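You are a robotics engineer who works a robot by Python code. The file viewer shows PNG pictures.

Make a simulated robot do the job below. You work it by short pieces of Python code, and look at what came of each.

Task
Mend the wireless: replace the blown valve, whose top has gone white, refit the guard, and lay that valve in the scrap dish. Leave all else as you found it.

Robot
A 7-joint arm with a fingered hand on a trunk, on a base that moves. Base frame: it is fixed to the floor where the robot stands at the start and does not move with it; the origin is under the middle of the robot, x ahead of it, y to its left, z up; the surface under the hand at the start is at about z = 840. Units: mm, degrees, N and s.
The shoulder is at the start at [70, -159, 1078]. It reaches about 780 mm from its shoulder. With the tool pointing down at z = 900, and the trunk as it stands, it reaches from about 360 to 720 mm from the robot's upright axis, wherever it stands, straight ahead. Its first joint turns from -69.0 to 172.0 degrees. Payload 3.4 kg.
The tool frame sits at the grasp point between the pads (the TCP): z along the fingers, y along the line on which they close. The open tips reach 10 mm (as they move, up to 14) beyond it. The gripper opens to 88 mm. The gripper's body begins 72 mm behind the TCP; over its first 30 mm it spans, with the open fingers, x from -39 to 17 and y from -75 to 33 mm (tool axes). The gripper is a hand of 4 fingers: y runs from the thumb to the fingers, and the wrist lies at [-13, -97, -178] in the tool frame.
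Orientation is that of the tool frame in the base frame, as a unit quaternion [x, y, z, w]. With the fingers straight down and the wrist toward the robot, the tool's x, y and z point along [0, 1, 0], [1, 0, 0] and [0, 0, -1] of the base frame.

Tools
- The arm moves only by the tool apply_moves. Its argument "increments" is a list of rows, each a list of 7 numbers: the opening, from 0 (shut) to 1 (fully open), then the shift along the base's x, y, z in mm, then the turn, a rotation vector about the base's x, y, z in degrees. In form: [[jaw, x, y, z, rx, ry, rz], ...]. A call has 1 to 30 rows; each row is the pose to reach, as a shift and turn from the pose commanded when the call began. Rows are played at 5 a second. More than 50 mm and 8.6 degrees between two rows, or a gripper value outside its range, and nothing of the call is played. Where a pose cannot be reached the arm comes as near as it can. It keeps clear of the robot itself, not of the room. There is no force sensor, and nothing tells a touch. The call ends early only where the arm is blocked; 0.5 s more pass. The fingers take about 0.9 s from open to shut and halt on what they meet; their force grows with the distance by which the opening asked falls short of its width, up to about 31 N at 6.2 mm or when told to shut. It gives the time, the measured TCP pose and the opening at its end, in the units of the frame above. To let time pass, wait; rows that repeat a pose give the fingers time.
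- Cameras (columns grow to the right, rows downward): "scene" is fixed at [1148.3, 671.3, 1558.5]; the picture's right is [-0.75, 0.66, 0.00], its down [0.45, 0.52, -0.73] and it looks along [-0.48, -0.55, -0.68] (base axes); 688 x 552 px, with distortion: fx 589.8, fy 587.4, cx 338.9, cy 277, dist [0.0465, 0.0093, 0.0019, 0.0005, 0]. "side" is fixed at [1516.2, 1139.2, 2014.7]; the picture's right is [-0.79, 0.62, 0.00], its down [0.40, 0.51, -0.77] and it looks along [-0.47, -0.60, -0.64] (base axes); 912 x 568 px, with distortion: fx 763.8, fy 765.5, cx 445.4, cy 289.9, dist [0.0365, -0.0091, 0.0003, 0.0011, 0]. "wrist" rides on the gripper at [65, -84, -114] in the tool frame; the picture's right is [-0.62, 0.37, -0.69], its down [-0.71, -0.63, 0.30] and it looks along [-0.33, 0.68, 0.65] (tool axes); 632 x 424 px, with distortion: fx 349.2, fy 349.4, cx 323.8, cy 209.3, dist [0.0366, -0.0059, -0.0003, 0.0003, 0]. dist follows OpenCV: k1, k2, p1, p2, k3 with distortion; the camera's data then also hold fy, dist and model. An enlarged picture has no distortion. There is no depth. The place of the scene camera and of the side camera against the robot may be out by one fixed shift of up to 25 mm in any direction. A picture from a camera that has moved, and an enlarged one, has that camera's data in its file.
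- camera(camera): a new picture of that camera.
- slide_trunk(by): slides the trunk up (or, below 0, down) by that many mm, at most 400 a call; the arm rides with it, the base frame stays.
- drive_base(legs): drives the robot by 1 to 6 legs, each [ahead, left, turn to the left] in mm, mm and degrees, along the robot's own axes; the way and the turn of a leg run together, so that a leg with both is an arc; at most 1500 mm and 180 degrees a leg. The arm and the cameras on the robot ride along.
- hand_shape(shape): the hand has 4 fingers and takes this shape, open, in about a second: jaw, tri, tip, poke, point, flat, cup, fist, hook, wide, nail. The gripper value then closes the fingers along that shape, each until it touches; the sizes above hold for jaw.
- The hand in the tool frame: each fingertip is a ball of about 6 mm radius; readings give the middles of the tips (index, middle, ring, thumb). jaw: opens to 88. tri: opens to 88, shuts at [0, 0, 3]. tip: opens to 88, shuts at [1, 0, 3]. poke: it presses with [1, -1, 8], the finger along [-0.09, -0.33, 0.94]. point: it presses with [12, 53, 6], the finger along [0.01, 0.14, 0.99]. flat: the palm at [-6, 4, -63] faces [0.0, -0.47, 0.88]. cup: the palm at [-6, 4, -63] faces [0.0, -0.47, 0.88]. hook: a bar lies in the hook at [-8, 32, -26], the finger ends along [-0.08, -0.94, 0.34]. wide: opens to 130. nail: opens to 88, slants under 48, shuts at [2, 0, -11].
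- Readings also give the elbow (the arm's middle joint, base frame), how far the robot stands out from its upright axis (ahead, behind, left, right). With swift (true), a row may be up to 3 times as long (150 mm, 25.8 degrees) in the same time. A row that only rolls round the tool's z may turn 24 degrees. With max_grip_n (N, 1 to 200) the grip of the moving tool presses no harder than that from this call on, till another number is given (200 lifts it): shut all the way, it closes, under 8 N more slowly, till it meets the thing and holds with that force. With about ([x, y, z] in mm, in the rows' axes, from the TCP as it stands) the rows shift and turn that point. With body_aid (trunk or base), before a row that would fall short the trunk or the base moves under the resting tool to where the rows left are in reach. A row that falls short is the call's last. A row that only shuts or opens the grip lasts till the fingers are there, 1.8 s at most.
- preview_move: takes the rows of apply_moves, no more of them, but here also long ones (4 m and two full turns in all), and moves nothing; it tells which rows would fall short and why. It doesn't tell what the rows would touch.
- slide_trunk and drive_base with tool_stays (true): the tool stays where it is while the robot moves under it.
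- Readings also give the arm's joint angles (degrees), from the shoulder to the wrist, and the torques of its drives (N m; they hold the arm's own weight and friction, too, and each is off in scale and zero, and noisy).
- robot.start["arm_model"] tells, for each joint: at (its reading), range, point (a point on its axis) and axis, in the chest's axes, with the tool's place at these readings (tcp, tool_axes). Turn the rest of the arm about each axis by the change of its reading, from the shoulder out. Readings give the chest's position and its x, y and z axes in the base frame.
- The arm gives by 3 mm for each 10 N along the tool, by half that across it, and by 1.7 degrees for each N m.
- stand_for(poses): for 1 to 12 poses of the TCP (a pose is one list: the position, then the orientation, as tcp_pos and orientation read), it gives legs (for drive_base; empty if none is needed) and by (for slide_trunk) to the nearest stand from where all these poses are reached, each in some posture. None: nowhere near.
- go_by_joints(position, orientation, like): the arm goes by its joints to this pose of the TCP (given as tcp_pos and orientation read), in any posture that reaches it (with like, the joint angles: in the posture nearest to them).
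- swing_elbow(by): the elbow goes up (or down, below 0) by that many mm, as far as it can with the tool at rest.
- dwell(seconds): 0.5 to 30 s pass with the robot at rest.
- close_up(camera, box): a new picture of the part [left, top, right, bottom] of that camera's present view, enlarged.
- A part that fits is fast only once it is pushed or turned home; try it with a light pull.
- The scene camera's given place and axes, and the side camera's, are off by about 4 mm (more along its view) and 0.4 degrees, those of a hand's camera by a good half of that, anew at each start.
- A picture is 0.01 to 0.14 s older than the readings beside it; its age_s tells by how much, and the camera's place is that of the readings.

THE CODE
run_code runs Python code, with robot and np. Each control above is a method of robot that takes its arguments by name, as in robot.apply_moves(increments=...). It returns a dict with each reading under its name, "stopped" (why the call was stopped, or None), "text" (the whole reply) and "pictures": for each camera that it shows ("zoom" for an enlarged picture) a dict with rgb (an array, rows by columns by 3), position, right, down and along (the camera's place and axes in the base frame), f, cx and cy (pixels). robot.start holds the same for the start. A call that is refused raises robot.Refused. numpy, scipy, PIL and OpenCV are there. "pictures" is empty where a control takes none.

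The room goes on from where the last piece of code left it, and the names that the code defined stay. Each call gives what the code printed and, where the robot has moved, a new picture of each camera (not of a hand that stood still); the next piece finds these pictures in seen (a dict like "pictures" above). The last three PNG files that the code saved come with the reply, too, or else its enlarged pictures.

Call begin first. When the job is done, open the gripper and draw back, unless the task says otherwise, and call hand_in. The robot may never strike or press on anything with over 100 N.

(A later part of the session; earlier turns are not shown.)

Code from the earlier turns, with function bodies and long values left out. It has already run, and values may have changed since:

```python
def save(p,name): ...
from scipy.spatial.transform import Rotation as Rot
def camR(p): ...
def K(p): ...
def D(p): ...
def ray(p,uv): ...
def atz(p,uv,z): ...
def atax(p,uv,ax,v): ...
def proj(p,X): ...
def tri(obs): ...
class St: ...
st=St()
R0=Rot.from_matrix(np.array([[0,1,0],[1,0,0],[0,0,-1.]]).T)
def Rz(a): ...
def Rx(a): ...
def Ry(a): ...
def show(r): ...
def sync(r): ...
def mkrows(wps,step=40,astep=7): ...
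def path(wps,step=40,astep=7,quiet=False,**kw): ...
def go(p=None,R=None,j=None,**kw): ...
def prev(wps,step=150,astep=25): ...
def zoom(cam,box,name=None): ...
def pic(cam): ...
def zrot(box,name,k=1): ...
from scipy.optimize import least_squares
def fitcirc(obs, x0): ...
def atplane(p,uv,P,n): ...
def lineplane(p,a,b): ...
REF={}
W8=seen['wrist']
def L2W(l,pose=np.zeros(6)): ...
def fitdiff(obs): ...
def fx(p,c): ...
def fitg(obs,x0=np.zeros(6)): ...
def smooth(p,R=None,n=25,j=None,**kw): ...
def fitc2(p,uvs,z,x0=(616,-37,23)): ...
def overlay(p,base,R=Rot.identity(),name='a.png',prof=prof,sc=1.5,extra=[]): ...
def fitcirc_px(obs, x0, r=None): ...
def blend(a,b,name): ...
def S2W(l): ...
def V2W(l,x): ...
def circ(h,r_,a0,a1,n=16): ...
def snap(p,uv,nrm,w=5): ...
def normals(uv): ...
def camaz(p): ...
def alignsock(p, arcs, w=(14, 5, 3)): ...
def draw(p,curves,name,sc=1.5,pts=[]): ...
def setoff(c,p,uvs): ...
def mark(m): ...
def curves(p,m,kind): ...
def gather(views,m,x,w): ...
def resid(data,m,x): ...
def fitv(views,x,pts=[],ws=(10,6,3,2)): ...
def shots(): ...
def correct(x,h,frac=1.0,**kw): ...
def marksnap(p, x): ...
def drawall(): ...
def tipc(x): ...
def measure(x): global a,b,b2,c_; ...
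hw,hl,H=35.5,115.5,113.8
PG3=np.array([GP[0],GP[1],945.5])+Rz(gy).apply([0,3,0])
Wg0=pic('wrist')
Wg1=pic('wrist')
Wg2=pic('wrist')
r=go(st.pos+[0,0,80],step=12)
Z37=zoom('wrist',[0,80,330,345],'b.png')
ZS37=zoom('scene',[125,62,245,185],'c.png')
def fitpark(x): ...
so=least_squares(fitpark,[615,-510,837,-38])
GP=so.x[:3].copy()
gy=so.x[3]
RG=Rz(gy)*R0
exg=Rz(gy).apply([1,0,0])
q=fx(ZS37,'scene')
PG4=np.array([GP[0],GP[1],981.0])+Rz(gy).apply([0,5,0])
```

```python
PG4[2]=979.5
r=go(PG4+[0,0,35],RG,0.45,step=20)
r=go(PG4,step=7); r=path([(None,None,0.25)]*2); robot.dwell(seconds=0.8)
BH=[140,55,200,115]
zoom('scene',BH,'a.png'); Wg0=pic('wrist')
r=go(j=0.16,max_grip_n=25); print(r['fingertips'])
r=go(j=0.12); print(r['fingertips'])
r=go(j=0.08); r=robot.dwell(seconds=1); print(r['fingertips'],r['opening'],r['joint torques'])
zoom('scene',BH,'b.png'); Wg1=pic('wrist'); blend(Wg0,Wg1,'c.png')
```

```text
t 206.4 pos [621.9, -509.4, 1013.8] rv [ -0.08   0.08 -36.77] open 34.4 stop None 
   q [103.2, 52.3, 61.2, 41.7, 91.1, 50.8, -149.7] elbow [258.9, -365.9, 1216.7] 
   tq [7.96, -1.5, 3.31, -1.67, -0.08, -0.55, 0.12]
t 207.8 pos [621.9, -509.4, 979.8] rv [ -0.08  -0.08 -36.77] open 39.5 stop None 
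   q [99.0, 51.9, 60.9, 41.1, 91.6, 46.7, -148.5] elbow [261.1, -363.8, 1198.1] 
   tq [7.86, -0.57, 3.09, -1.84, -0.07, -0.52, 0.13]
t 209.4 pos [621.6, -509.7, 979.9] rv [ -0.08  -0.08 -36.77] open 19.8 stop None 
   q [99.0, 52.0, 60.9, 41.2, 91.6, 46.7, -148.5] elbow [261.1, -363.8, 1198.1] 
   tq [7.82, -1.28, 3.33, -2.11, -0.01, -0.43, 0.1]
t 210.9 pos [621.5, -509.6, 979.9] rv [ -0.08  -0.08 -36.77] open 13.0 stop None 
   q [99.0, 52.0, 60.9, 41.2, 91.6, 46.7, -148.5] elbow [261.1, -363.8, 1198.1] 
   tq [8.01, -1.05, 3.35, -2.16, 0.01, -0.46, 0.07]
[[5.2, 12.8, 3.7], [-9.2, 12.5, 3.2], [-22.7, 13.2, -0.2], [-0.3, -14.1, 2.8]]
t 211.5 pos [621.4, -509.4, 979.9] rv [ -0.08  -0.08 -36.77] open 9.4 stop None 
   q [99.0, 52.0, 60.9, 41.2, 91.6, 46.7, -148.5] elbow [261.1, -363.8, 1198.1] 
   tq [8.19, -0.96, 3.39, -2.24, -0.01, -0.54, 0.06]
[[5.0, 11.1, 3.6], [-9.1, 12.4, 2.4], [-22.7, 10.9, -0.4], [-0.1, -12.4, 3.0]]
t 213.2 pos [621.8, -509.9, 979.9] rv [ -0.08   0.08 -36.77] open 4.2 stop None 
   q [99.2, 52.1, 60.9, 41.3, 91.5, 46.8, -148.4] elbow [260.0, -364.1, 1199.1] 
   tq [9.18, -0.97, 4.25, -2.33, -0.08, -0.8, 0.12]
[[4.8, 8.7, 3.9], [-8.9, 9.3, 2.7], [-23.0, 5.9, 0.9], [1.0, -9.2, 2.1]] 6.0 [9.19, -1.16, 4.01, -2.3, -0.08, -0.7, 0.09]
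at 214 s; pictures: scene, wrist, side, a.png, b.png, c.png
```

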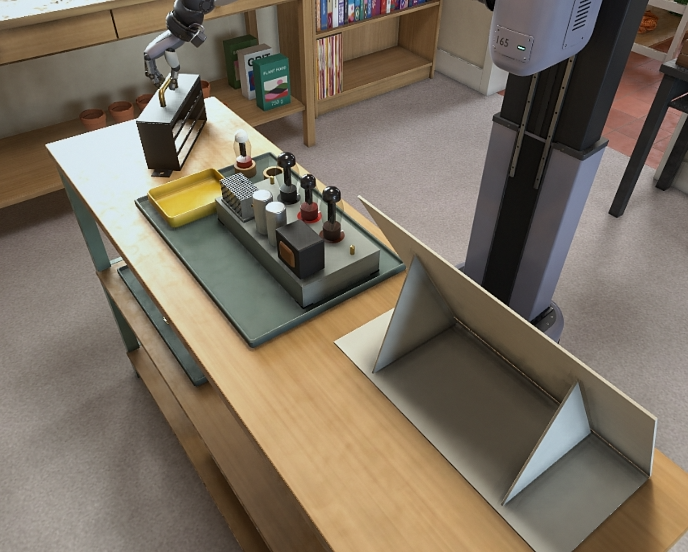

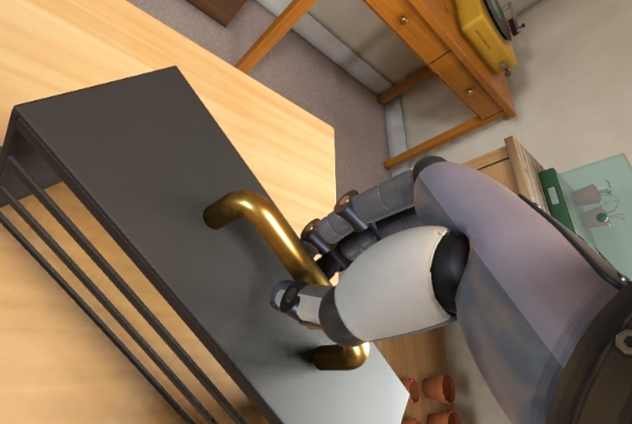

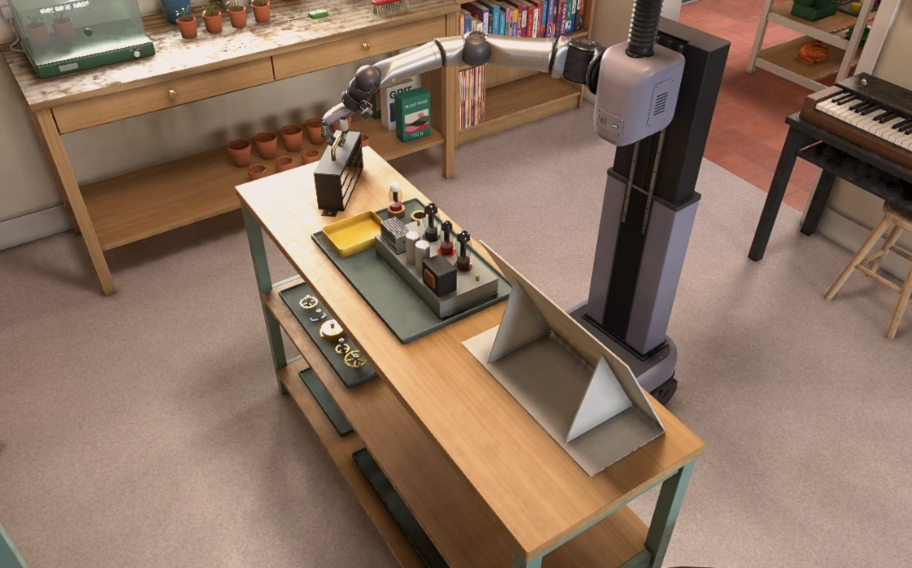

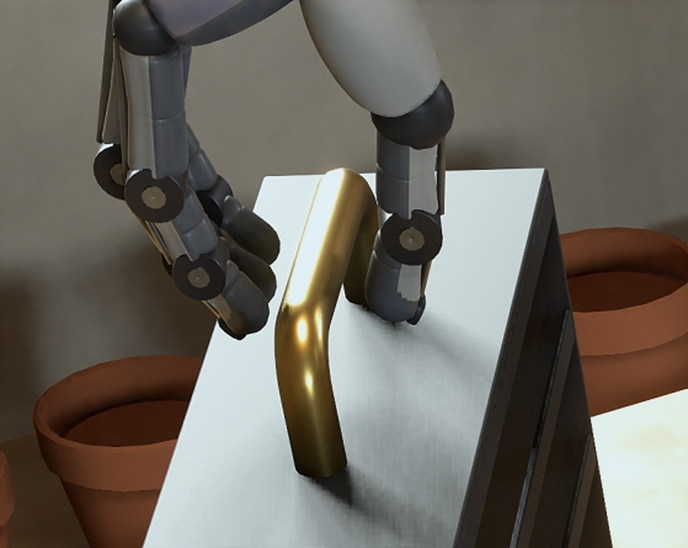

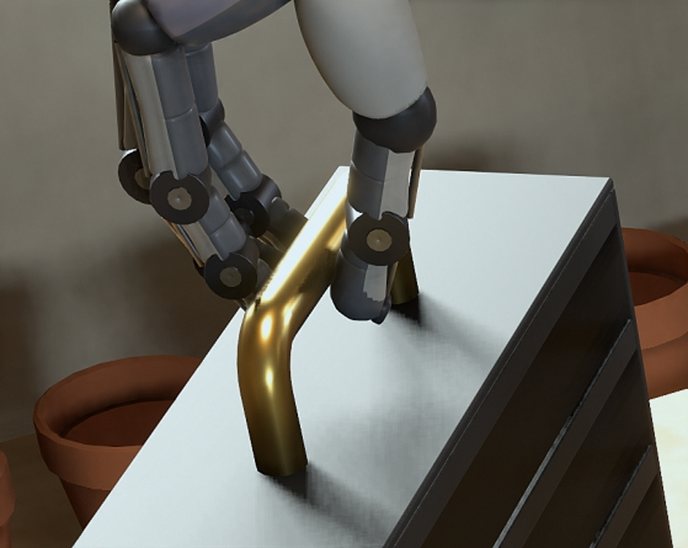

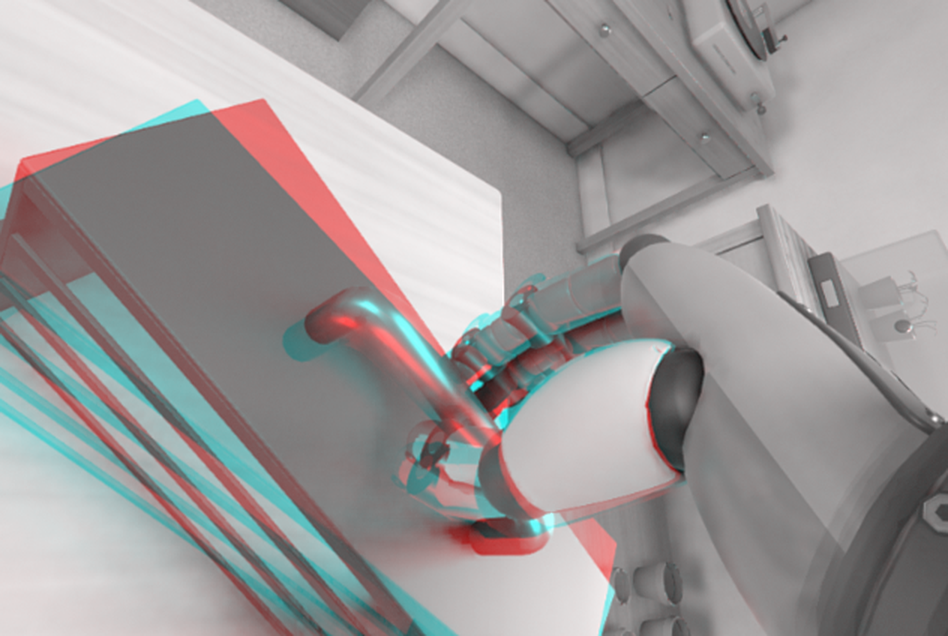

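```python
r=go(PG4+[0,0,15],step=2.5); r=robot.dwell(seconds=1.0); print(r['fingertips'],r['opening'],r['joint torques'])
Wg2=pic('wrist'); blend(Wg1,Wg2,'a.png')
r=smooth(PG4+[-15,12,18],Rz(-6)*RG,n=10); r=robot.dwell(seconds=1.5); print(r['fingertips'])
Wg3=pic('wrist'); blend(Wg2,Wg3,'b.png'); ZS38=zoom('scene',[125,50,245,185],'c.png')
```

```text
t 216.4 pos [620.6, -509.5, 995.0] rv [ -0.08   0.08 -36.77] open 4.1 stop None 
   q [101.4, 52.6, 60.8, 42.4, 91.0, 48.6, -148.5] elbow [259.1, -364.7, 1206.6] 
   tq [9.46, -1.08, 4.09, -2.17, -0.16, -0.82, 0.17]
[[5.9, 11.0, 3.8], [-8.9, 9.3, 2.7], [-23.0, 5.9, 0.9], [-0.1, -11.1, 2.2]] 4.1 [9.17, -1.46, 4.24, -2.26, -0.1, -0.76, 0.12]
t 220.2 pos [607.0, -498.2, 997.4] rv [ -0.17   0.17 -42.97] open 4.1 stop None 
   q [106.9, 56.2, 56.2, 54.2, 82.2, 52.0, -132.2] elbow [241.2, -380.3, 1219.4] 
   tq [8.87, -2.27, 5.49, -2.48, -0.15, -0.56, 0.11]
[[5.9, 11.0, 3.8], [-8.9, 9.3, 2.7], [-23.0, 5.9, 0.9], [-0.1, -11.1, 2.2]]
at 222 s; pictures: scene, wrist, side, a.png, b.png, c.png
```

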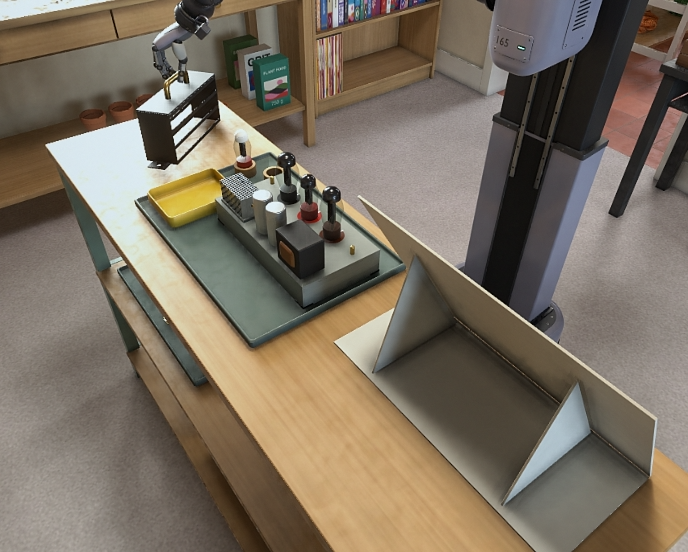

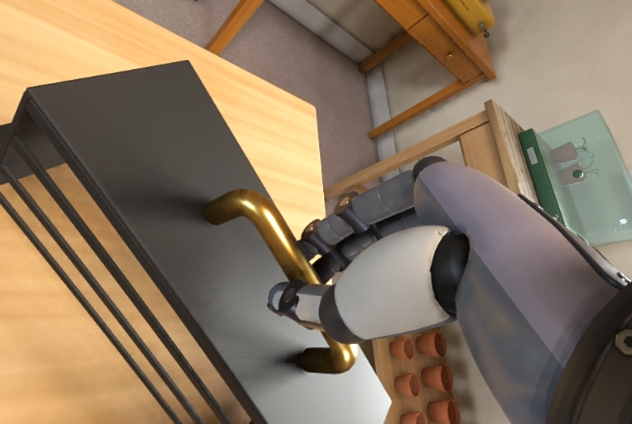

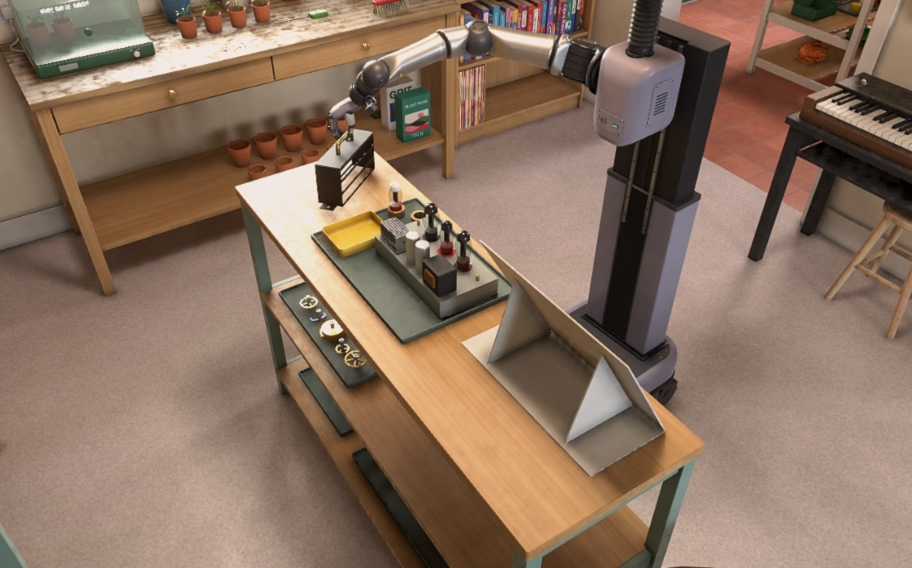

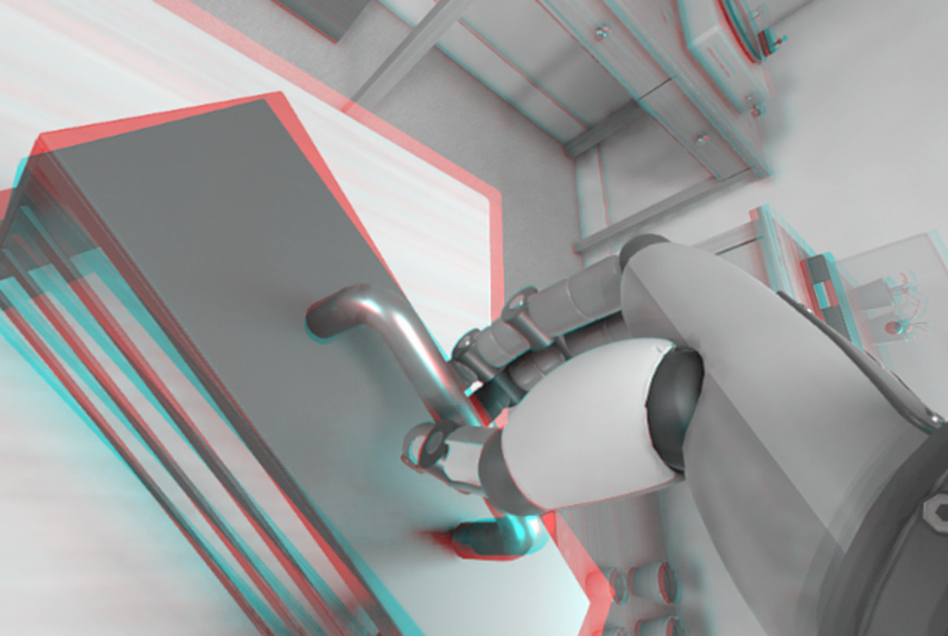

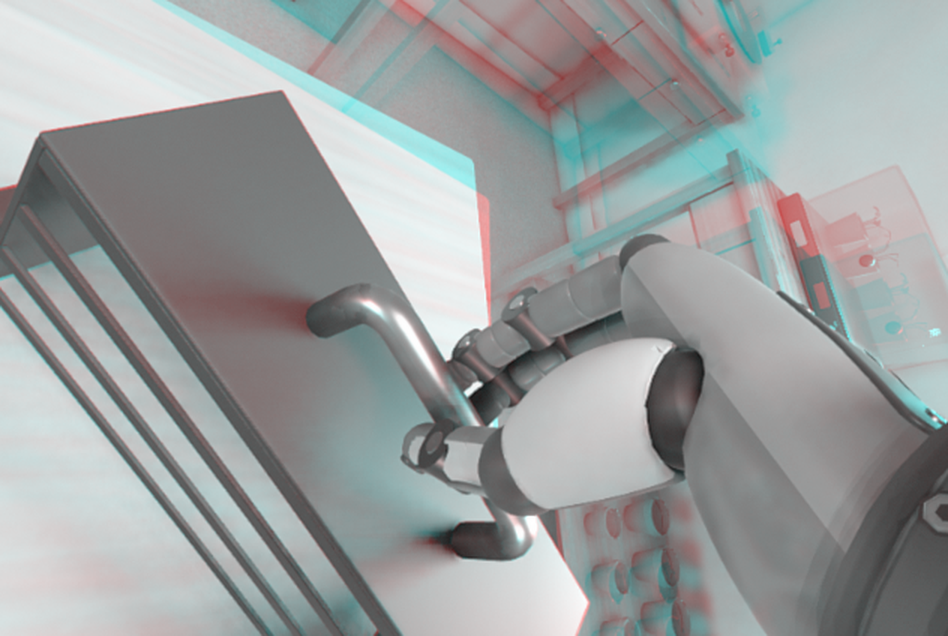

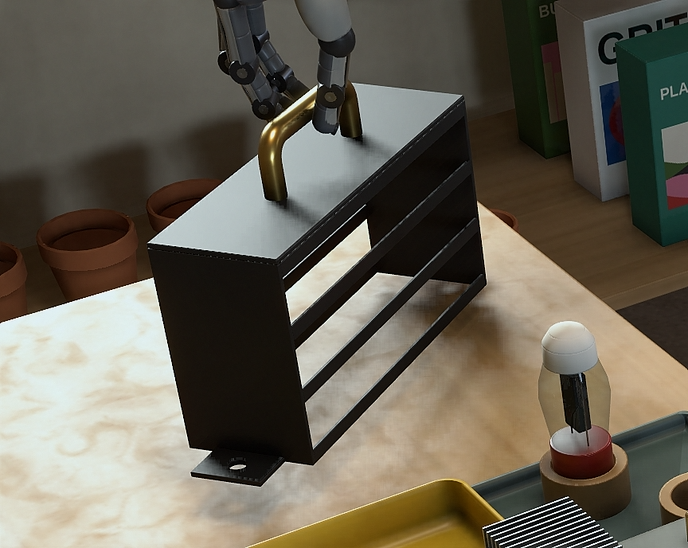

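```python
def gfit(obs,x0):
    # x: bottom centre (world), yaw, tilt about own x, tilt about own y
    def P(l,x): return x[:3]+(Rz(x[3])*Rx(x[4])*Ry(x[5])).apply(l)
    so=least_squares(lambda x:np.concatenate([(proj(p,P(l,x))-uv)*np.linalg.norm(p['position']-P(l,x))/p['f'] for p,l,uv in obs]),x0)
    x=so.x; print('guard',x,'res',np.round(so.fun,1)); print('bar in tool',st.R.inv().apply(P([0,0,143.3],x)-st.pos)); return x
q=fx(ZS38,'scene'); q['position']=q['position']+np.array([-1.1,0.3,0]); w=Wg3
xg=gfit([(q,(hw,hl,H),(148,243)),(q,(-hw,hl,H),(277,261)),(q,(-hw,-hl,H),(464,96)),(q,(-hw,hl,0),(313,464)),(q,(hw,hl,0),(189,448)),(q,(-hw,-hl,0),(486,284)),(w,(hw,hl,H),(187,60)),(w,(-hw,hl,H),(27,88)),(w,(hw,-hl,H),(392,403))],[605,-500,855,-57,0,0])
print(st.pos,(st.R*R0.inv()).as_rotvec(degrees=True))
zoom('scene',[155,55,200,100],'a.png'); zoom('wrist',[240,210,370,330],'b.png');
```

```text
guard [ 611.53 -495.43  851.36  -55.44    3.72   -0.1 ] res [-0.4  0.4 -0.1 -0.1  0.  -0.1 -0.4  0.4  0.5 -0.8 -0.  -0.3  0.6  0.  -0.6  0.4 -0.7 -0.3]
bar in tool [-4.31 -0.93  3.14]
[ 607.35 -497.97  997.5 ] [  0.     0.   -42.73]
at 222 s; pictures: a.png, b.png
```

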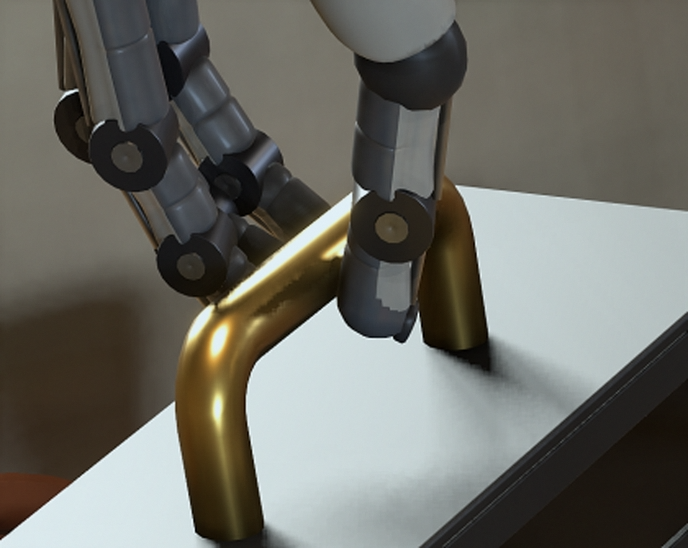

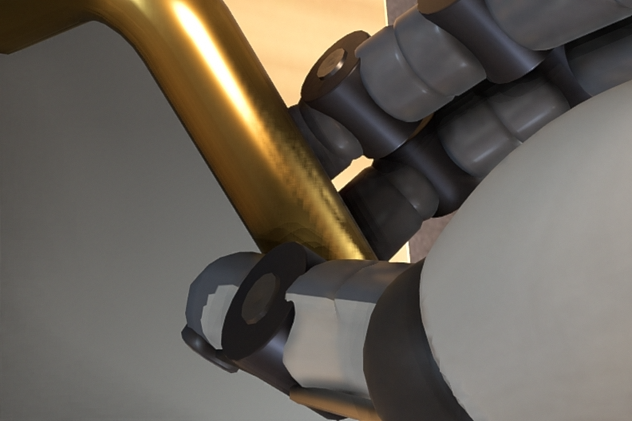

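```python
P_=st.pos.copy()
r=go([P_[0],P_[1],981.5],step=1.5); 
r=path([(None,None,0.13),(None,None,0.2),(None,None,0.28),(None,None,0.28)]); robot.dwell(seconds=0.8)
ZS39=zoom('scene',[125,50,245,185],'a.png'); Wg4=pic('wrist')
```

```text
t 224.0 pos [606.7, -497.4, 982.4] rv [ -0.17   0.17 -42.97] open 4.0 stop None 
   q [105.3, 56.3, 55.8, 54.3, 82.0, 50.2, -131.2] elbow [242.4, -375.5, 1211.3] 
   tq [7.81, -2.08, 4.44, -2.26, -0.14, -0.56, 0.13]
t 226.2 pos [606.0, -498.1, 981.9] rv [ -0.17   0.17 -42.97] open 23.5 stop None 
   q [105.0, 56.1, 55.8, 53.8, 82.3, 50.0, -131.4] elbow [246.1, -374.7, 1212.9] 
   tq [7.58, -1.61, 4.18, -1.89, -0.08, -0.41, 0.09]
at 227 s; pictures: scene, wrist, side, a.png
```

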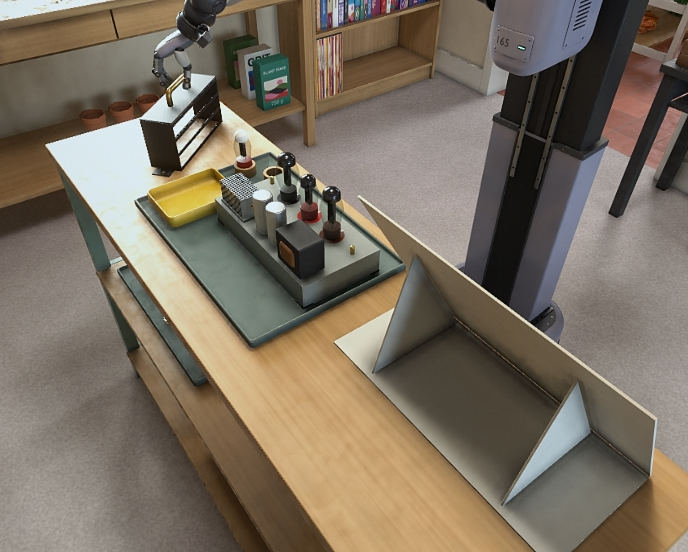

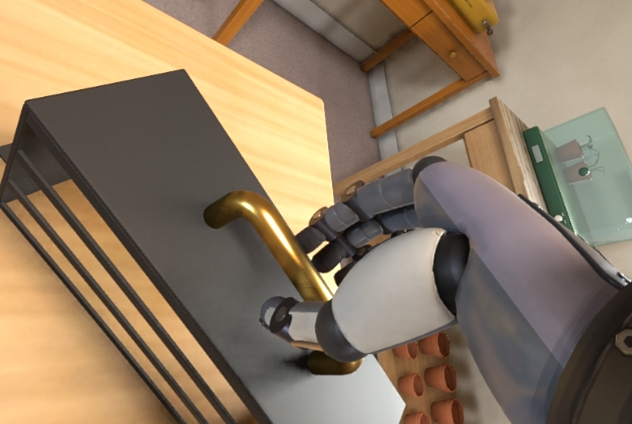

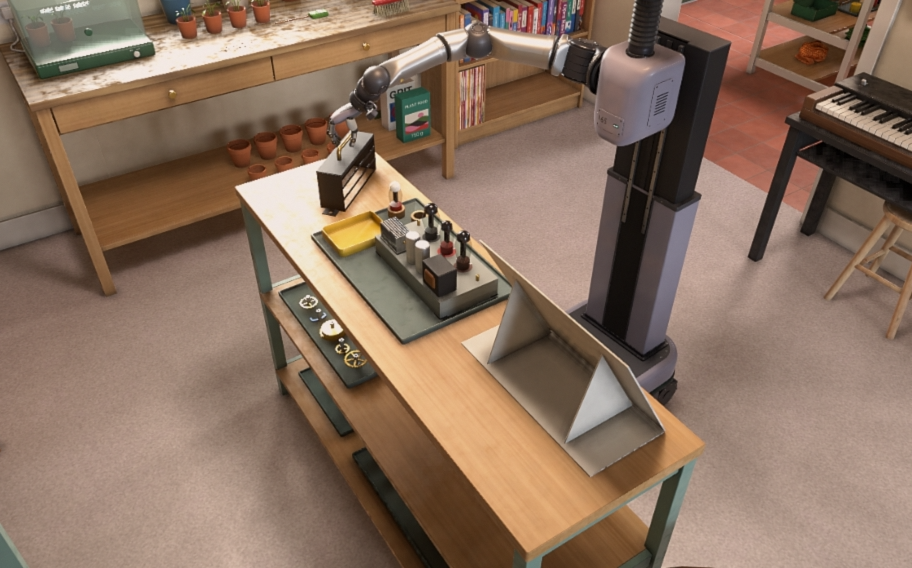

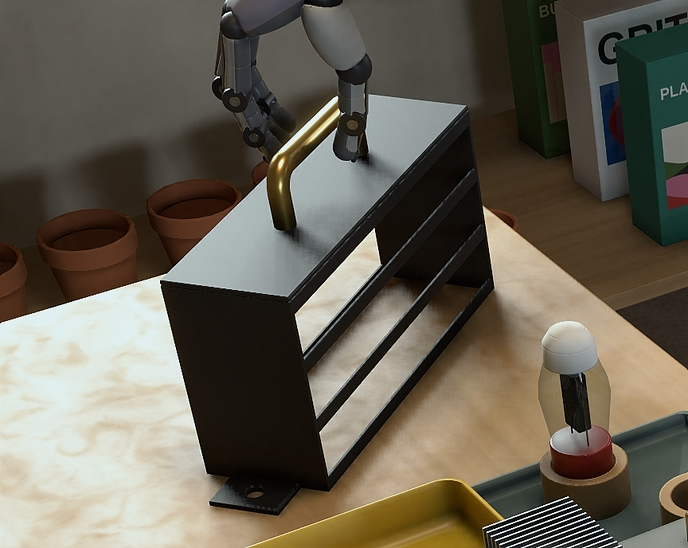

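```python
q=fx(ZS39,'scene'); q['position']=q['position']+np.array([-1.1,0.3,0]); w=Wg4
xg=gfit([(q,(hw,hl,H),(161,281)),(q,(-hw,hl,H),(288,297)),(q,(-hw,-hl,H),(467,106)),(q,(-hw,hl,0),(330,490)),(q,(hw,hl,0),(207,474)),(q,(-hw,-hl,0),(494,288)),(w,(hw,hl,H),(184,69)),(w,(-hw,hl,H),(27,101)),(w,(hw,-hl,H),(405,404))],[605,-500,836,-57,0,0])
gy=xg[3]; RG=Rz(gy+3)*R0
PG5=np.array([xg[0],xg[1],972.5])+Rz(gy).apply([0,5,0])
r=go([PG5[0],PG5[1],981.5],RG,0.33,astep=3,step=3)
r=go(PG5,step=3)
r=go(j=0.2,quiet=True); r=go(j=0.12,quiet=True); r=go(j=0.07,quiet=True); print(r['fingertips'])
r=go(j=0.03); r=robot.dwell(seconds=1); print(r['fingertips'],r['opening'],r['joint torques']); Wg5=pic('wrist')
r=go(PG5+[0,0,18],step=2.5); r=robot.dwell(seconds=1.5); print(r['fingertips'],r['opening'],r['joint torques'])
Wg6=pic('wrist'); ZS40=zoom('scene',[125,50,245,185],'a.png'); zoom('scene',[155,55,200,100],'b.png'); blend(Wg5,Wg6,'c.png')
```

```text
guard [ 603.44 -500.75  836.58  -55.13    0.2    -0.06] res [-0.2 -0.   0.5  0.4  0.2 -0.  -0.4  0.2  0.8 -0.7 -0.3 -0.6  0.5 -0.1  0.  -0.1 -1.  -0.2]
bar in tool [-5.15 -1.22  1.63]
t 228.2 pos [606.5, -498.3, 982.1] rv [  0.08  -0.08 -52.19] open 26.5 stop None 
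   q [105.1, 53.4, 54.0, 52.5, 79.6, 54.1, -120.0] elbow [251.6, -368.0, 1212.5] 
   tq [8.11, -2.0, 3.55, -2.03, -0.21, -0.24, 0.15]
t 229.2 pos [607.0, -497.2, 973.3] rv [  0.     0.   -52.08] open 26.5 stop None 
   q [104.1, 53.2, 53.8, 52.3, 79.5, 53.1, -119.5] elbow [254.8, -368.6, 1215.0] 
   tq [7.59, -1.48, 3.69, -2.35, -0.15, -0.42, 0.14]
[[5.4, 9.0, 2.6], [-8.9, 7.5, 3.3], [-22.6, 9.3, 0.9], [-0.2, -10.8, 3.1]]
t 234.1 pos [607.1, -498.0, 972.7] rv [ -0.17  -0.17 -52.08] open 2.2 stop None 
   q [103.9, 53.2, 53.8, 52.2, 79.6, 53.0, -119.5] elbow [256.2, -369.2, 1214.1] 
   tq [7.51, -1.77, 3.81, -2.53, -0.19, -0.49, 0.08]
[[4.4, 6.8, 3.7], [-8.9, 7.5, 3.3], [-22.6, 7.6, 0.6], [0.0, -7.7, 3.2]] 2.5 [7.95, -1.37, 3.87, -2.25, -0.2, -0.39, 0.09]
t 237.2 pos [608.2, -497.0, 990.7] rv [ -0.08  -0.08 -52.08] open 3.5 stop None 
   q [106.1, 53.2, 54.0, 52.4, 80.0, 55.1, -120.9] elbow [251.5, -369.8, 1217.8] 
   tq [8.89, -1.96, 4.69, -2.53, -0.29, -0.53, 0.12]
[[5.1, 7.4, 3.1], [-10.3, 7.1, 3.4], [-22.6, 7.6, 0.6], [-0.5, -9.0, 3.0]] 2.1 [9.04, -1.96, 4.69, -2.46, -0.27, -0.52, 0.11]
at 239 s; pictures: scene, wrist, side, a.png, b.png, c.png
```

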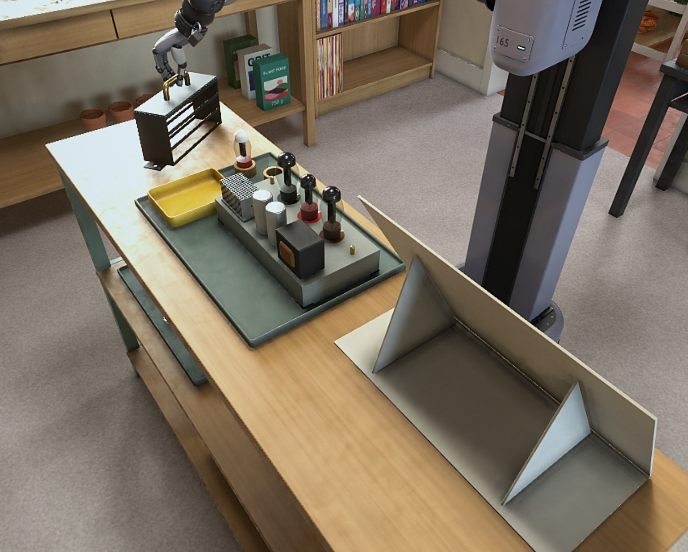

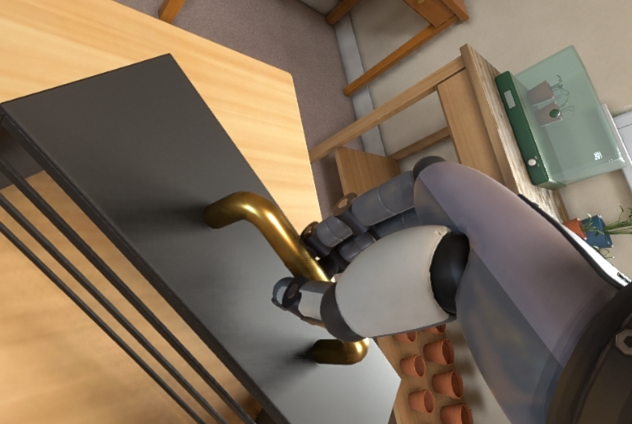

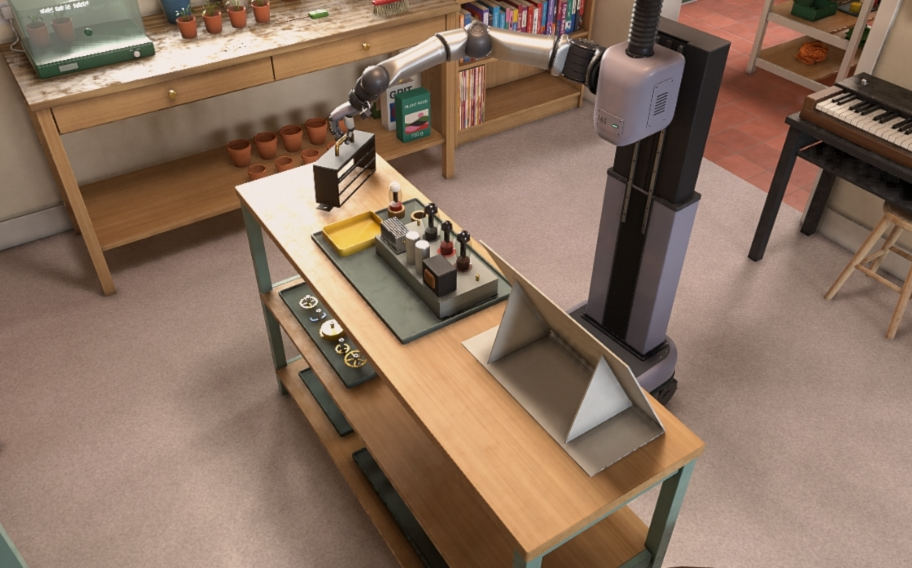

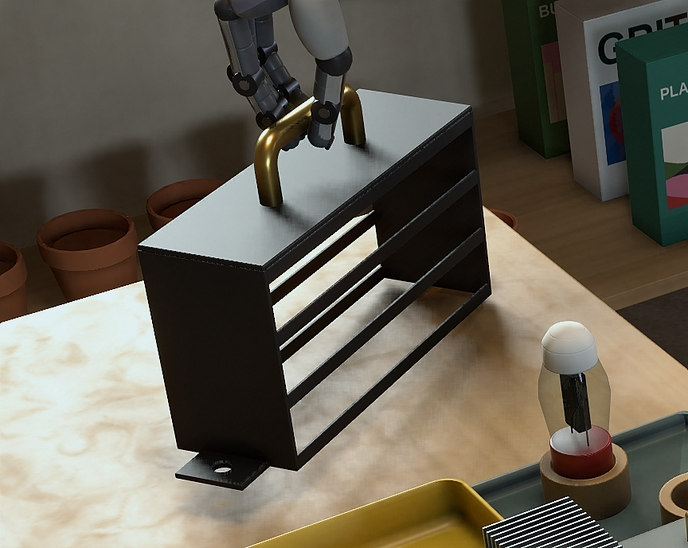

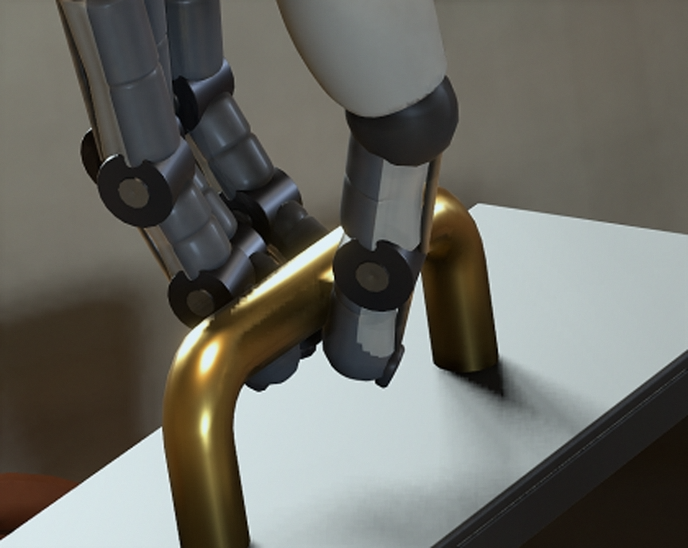

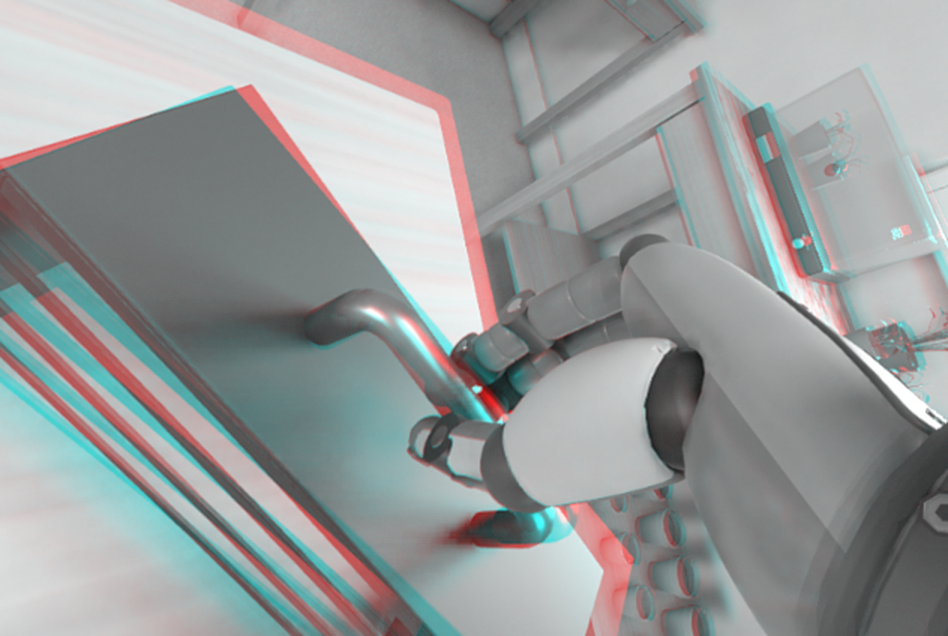

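```python
q=fx(ZS40,'scene'); q['position']=q['position']+np.array([-1.1,0.3,0]); w=Wg6
xg=gfit([(q,(hw,hl,H),(138,245)),(q,(-hw,hl,H),(262,266)),(q,(-hw,-hl,H),(472,107)),(q,(-hw,hl,0),(297,470)),(q,(hw,hl,0),(178,450)),(q,(-hw,-hl,0),(491,293)),(w,(hw,hl,H),(169,54)),(w,(-hw,hl,H),(1,104)),(w,(hw,-hl,H),(402,379))],[605,-500,850,-57,0,0])
r=smooth(PG5+[0,-5,26],Rz(10)*RG,n=12); r=robot.dwell(seconds=1.5); print(r['fingertips'])
Wg7=pic('wrist'); blend(Wg6,Wg7,'c.png')
```

```text
guard [ 612.81 -498.23  847.18  -58.45    3.89   -0.47] res [-0.2  0.5  0.5  0.6 -0.5 -0.9 -0.   0.1  0.2 -1.4 -0.2 -0.3  0.5 -0.2 -0.1  0.1 -1.8  0.3]
bar in tool [-5.57  1.27  0.36]
t 242.2 pos [606.3, -502.3, 998.0] rv [ -0.08  -0.08 -42.2 ] open 2.7 stop None 
   q [106.5, 56.0, 56.2, 52.4, 83.7, 51.1, -134.6] elbow [242.4, -378.5, 1218.1] 
   tq [8.95, -1.93, 4.99, -2.39, -0.18, -0.66, 0.12]
[[5.2, 6.8, 3.2], [-8.9, 6.8, 3.3], [-22.6, 7.6, 0.6], [-0.1, -7.8, 3.1]]
at 244 s; pictures: scene, wrist, side, c.png
```

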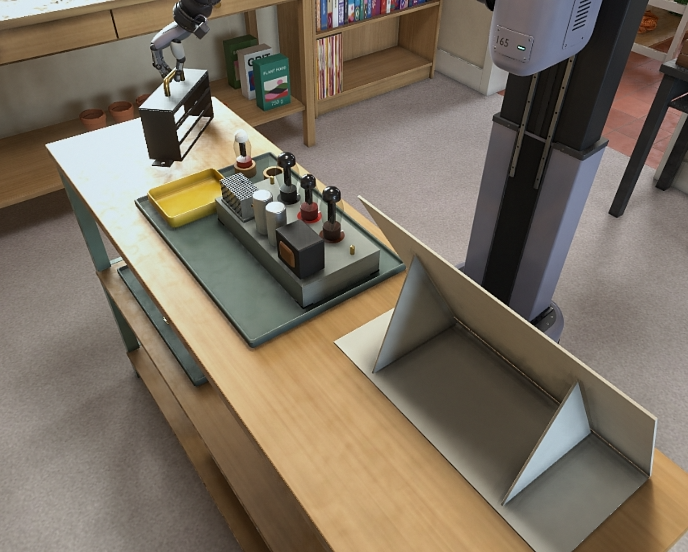

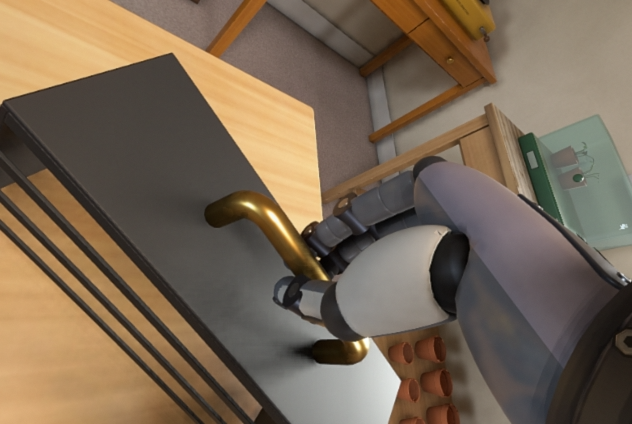

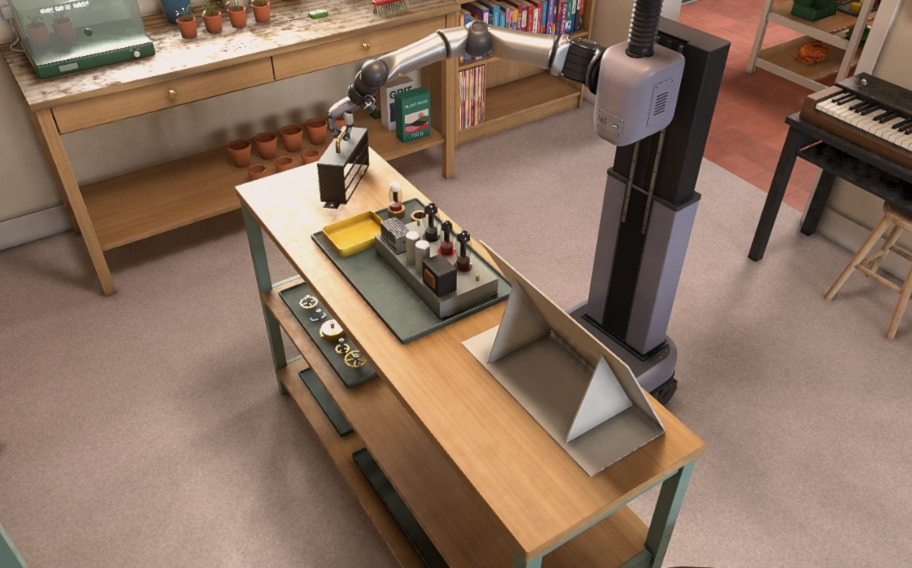

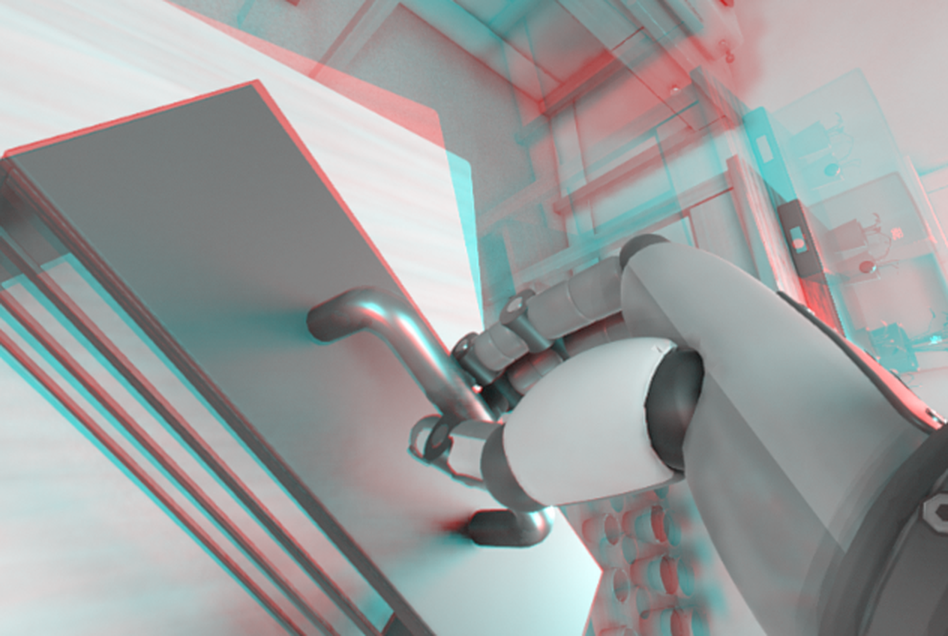

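```python
def RGt(yawg,tilt=-4.0): return Rz(yawg)*Rx(tilt)*Rz(6.4)*R0
r=smooth([590,-480,1130],RGt(-48),n=22)
r=smooth([590,-300,1170],RGt(-30),n=22)
r=smooth([615.7,-32.7,1170],RGt(-5.1),n=28); r=robot.dwell(seconds=2); print(r['fingertips'])
BSG=[225,50,405,270]; BDG=[385,115,515,290]
ZS41=zoom('scene',BSG,'a.png'); ZD41=zoom('side',BDG,'b.png')
```

```text
t 249.1 pos [590.0, -479.3, 1127.9] rv [ -3.4    1.91 -41.68] open 2.4 stop None 
   q [122.8, 55.1, 58.4, 56.6, 80.9, 70.7, -139.0] elbow [231.1, -369.7, 1269.1] 
   tq [8.04, -3.53, 5.4, -1.82, -0.29, -0.64, 0.1]
t 254.2 pos [591.2, -300.8, 1169.4] rv [ -3.75   1.63 -23.66] open 5.1 stop None 
   q [128.5, 50.7, 63.7, 79.9, 82.4, 77.5, -131.2] elbow [233.3, -359.7, 1294.1] 
   tq [8.58, -3.24, 6.44, -2.2, -0.34, -0.56, 0.11]
t 260.2 pos [616.8, -31.1, 1171.3] rv [-4.05  0.81  0.89] open 1.1 stop None 
   q [122.0, 20.3, 71.3, 71.8, 90.7, 71.7, -130.8] elbow [306.1, -233.2, 1319.6] 
   tq [9.65, -0.13, 5.66, -3.04, -0.36, -0.62, 0.17]
[[5.9, 6.1, 3.6], [-9.8, 7.5, 3.7], [-23.8, 6.6, -0.5], [-0.7, -10.1, 3.7]]
at 262 s; pictures: scene, wrist, side, a.png, b.png
```

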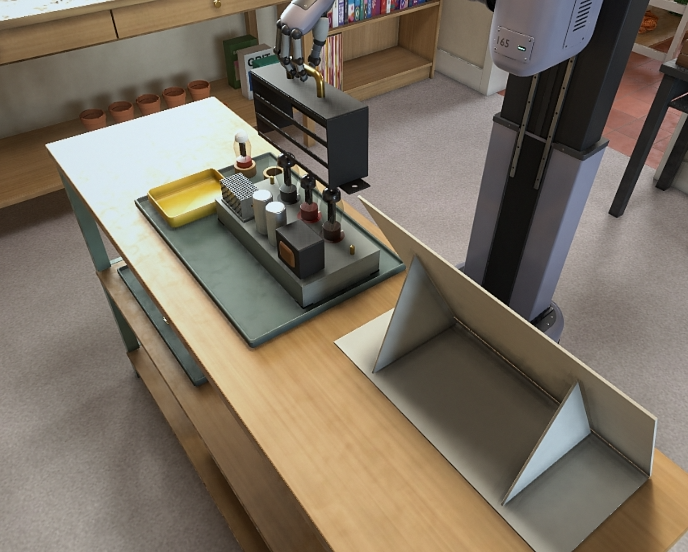

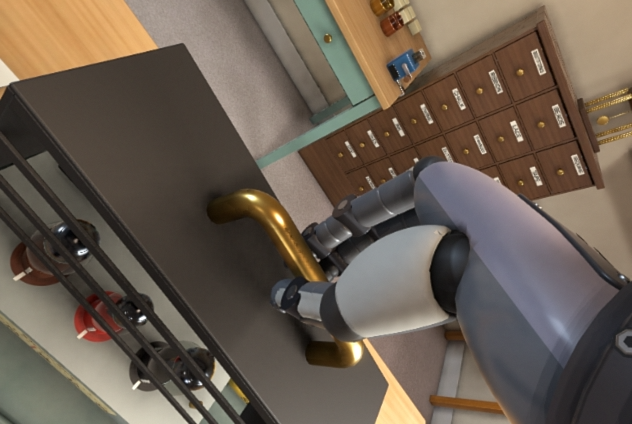

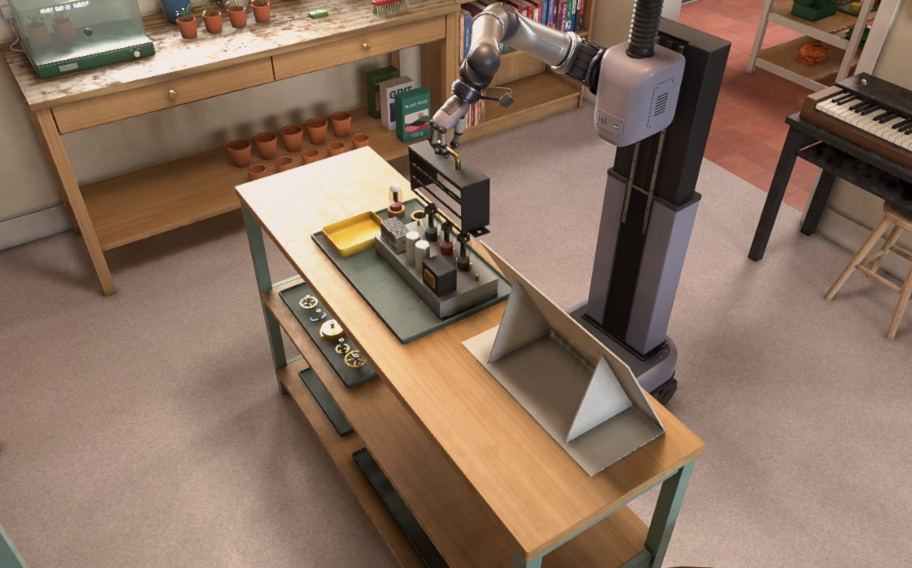

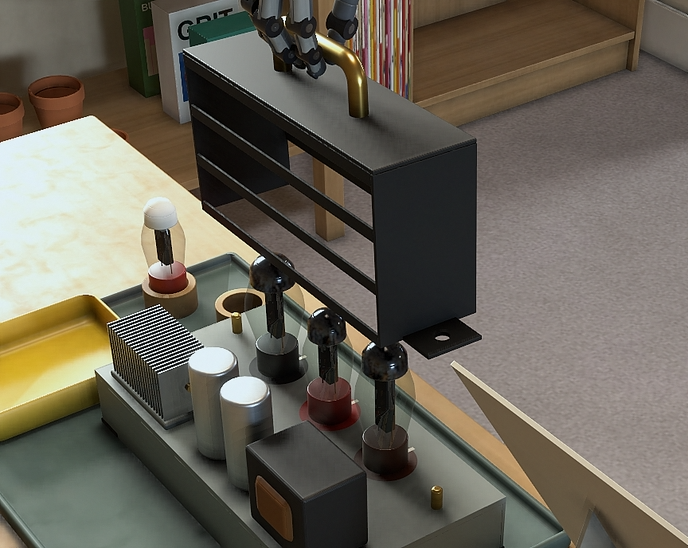

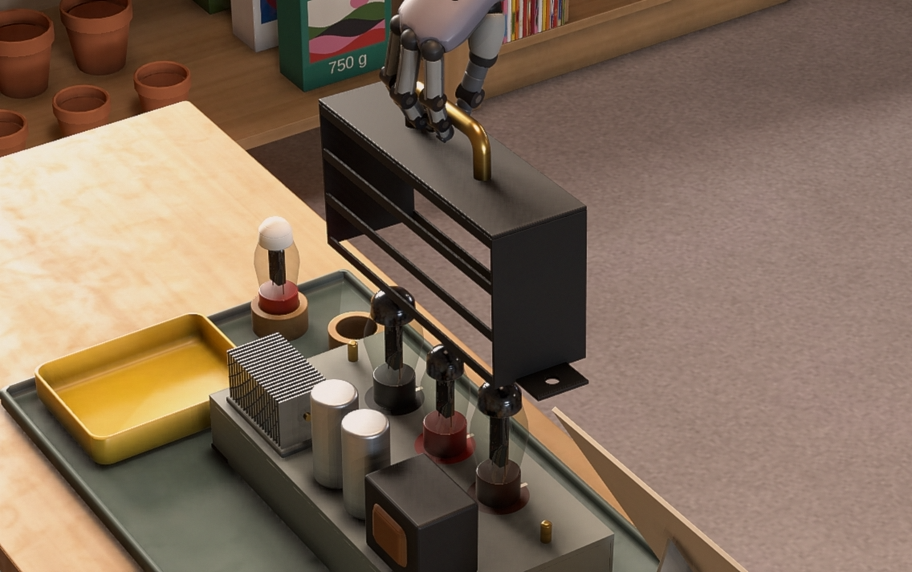

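```python
GM=dict(hw=35.5,hl=115.5,H=113.8)
def seg(a,b,n=14,t0=0.06,t1=0.94): a=np.array(a,float);b=np.array(b,float); return a+np.linspace(t0,t1,n)[:,None]*(b-a)
def gedges(m,kind):
    w,l,h=m['hw'],m['hl'],m['H']
    if kind=='s': return [seg((w,-l,h),(-w,-l,h),t1=0.6),seg((-w,l,h),(-w,-l,h),t1=0.4),seg((w,-l,h),(w,-l,0),t1=0.6),seg((-w,l,h),(-w,l,0)),seg((w,l,h),(-w,l,h)),seg((w,l,0),(19,l,0),6,0.15,0.9),seg((-w,l,0),(-19,l,0),6,0.15,0.9)]
    if kind=='w': return [seg((w,l,h),(-w,l,h),t1=0.8),seg((w,l,h),(w,-l,h),t1=0.28),seg((w,-l,h),(-w,-l,h),6,0.03,0.35)]
def G2W(l,x): return V2W(l,x)
def gfit2(views,x,pts=[],ws=(8,5,3,2),m=None,verbose=True):
    m=m or GM; x=np.array(x,float)
    for w in ws:
        data=[]
        for p,kind in views:
            for c in gedges(m,kind):
                uv=proj(p,G2W(c,x)); ok=(uv[:,0]>3)&(uv[:,1]>3)&(uv[:,0]<p['rgb'].shape[1]-4)&(uv[:,1]<p['rgb'].shape[0]-4)
                if ok.sum()<3: continue
                n=normals(uv)[ok]; s_,wt=snap(p,uv[ok],n,w); sc=np.linalg.norm(p['position']-G2W(c,x).mean(0))/p['f']; data.append((p,c[ok],s_,n,sc))
        def f(x): return np.concatenate([((proj(p,G2W(c,x))-s_)*n).sum(1)*sc for p,c,s_,n,sc in data]+[2*(proj(p,G2W(l,x))-np.array(uv)).ravel()*np.linalg.norm(p['position']-G2W(l,x))/p['f'] for p,l,uv in pts])
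        so=least_squares(f,x,loss='soft_l1',f_scale=0.4); x=so.x
    if verbose: grep(x,so.fun)
    return x
def grep(x,fun):
    Rg=Rot.from_rotvec(x[3:],degrees=True); print('pose',x,'rms',round(np.sqrt(np.mean(fun**2)),2),'holeL',Rg.apply([0,130,0])+x[:3]-[0,130,0],'holeR',Rg.apply([0,-130,0])+x[:3]-[0,-130,0])
def gpts(pts,x0):
    so=least_squares(lambda x:np.concatenate([(proj(p,G2W(l,x))-uv)*np.linalg.norm(p['position']-G2W(l,x))/p['f'] for p,l,uv in pts]),x0); grep(so.x,so.fun); return so.x
rs=fx(REF['s_all'][2],'scene'); rd=fx(REF['d_all'][2],'side')
x0=gfit2([(rs,'s'),(rd,'s'),(W8,'w')],np.zeros(6))
draw(rs,[G2W(c,x0) for c in gedges(GM,'s')],'a.png')
A=fx(ZS41,'scene');B=fx(ZD41,'side');w=seen['wrist']
x=gpts([(A,(hw,-hl,H),(184,51)),(A,(hw,hl,H),(373,172)),(A,(-hw,hl,H),(477,140)),(A,(hw,hl,0),(378,348)),(A,(-hw,hl,0),(476,312)),(A,(hw,-hl,0),(203,209)),(A,(0,130,2.5),(444,338)),
 (B,(hw,-hl,H),(319,100)),(B,(hw,hl,H),(491,237)),(B,(-hw,hl,H),(587,206)),(B,(hw,hl,0),(494,389)),(B,(-hw,hl,0),(585,357)),(B,(hw,-hl,0),(328,243)),(w,(hw,hl,H),(184,43)),(w,(-hw,hl,H),(10,84)),(w,(hw,-hl,H),(388,385))],[0,0,130,0,0,0])
x=gfit2([(A,'s'),(B,'s'),(w,'w')],x,ws=(4,3,2))
draw(A,[G2W(c,x) for c in gedges(GM,'s')],'b.png'); draw(w,[G2W(c,x) for c in gedges(GM,'w')],'c.png')
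```

```text
pose [ 0.09  0.2   0.94 -0.08 -0.09  0.3 ] rms 0.49 holeL [-0.6   0.2   0.76] holeR [0.77 0.2  1.12]
pose [ -0.23   8.82 133.49   3.59  -0.7   -2.31] rms 0.76 holeL [  4.97   8.46 141.65] holeR [ -5.43   9.18 125.33]
pose [  0.37   8.73 134.64   3.48  -0.74  -1.95] rms 0.64 holeL [  4.73   8.42 142.56] holeR [ -3.99   9.05 126.72]
at 262 s; pictures: a.png, b.png, c.png
```

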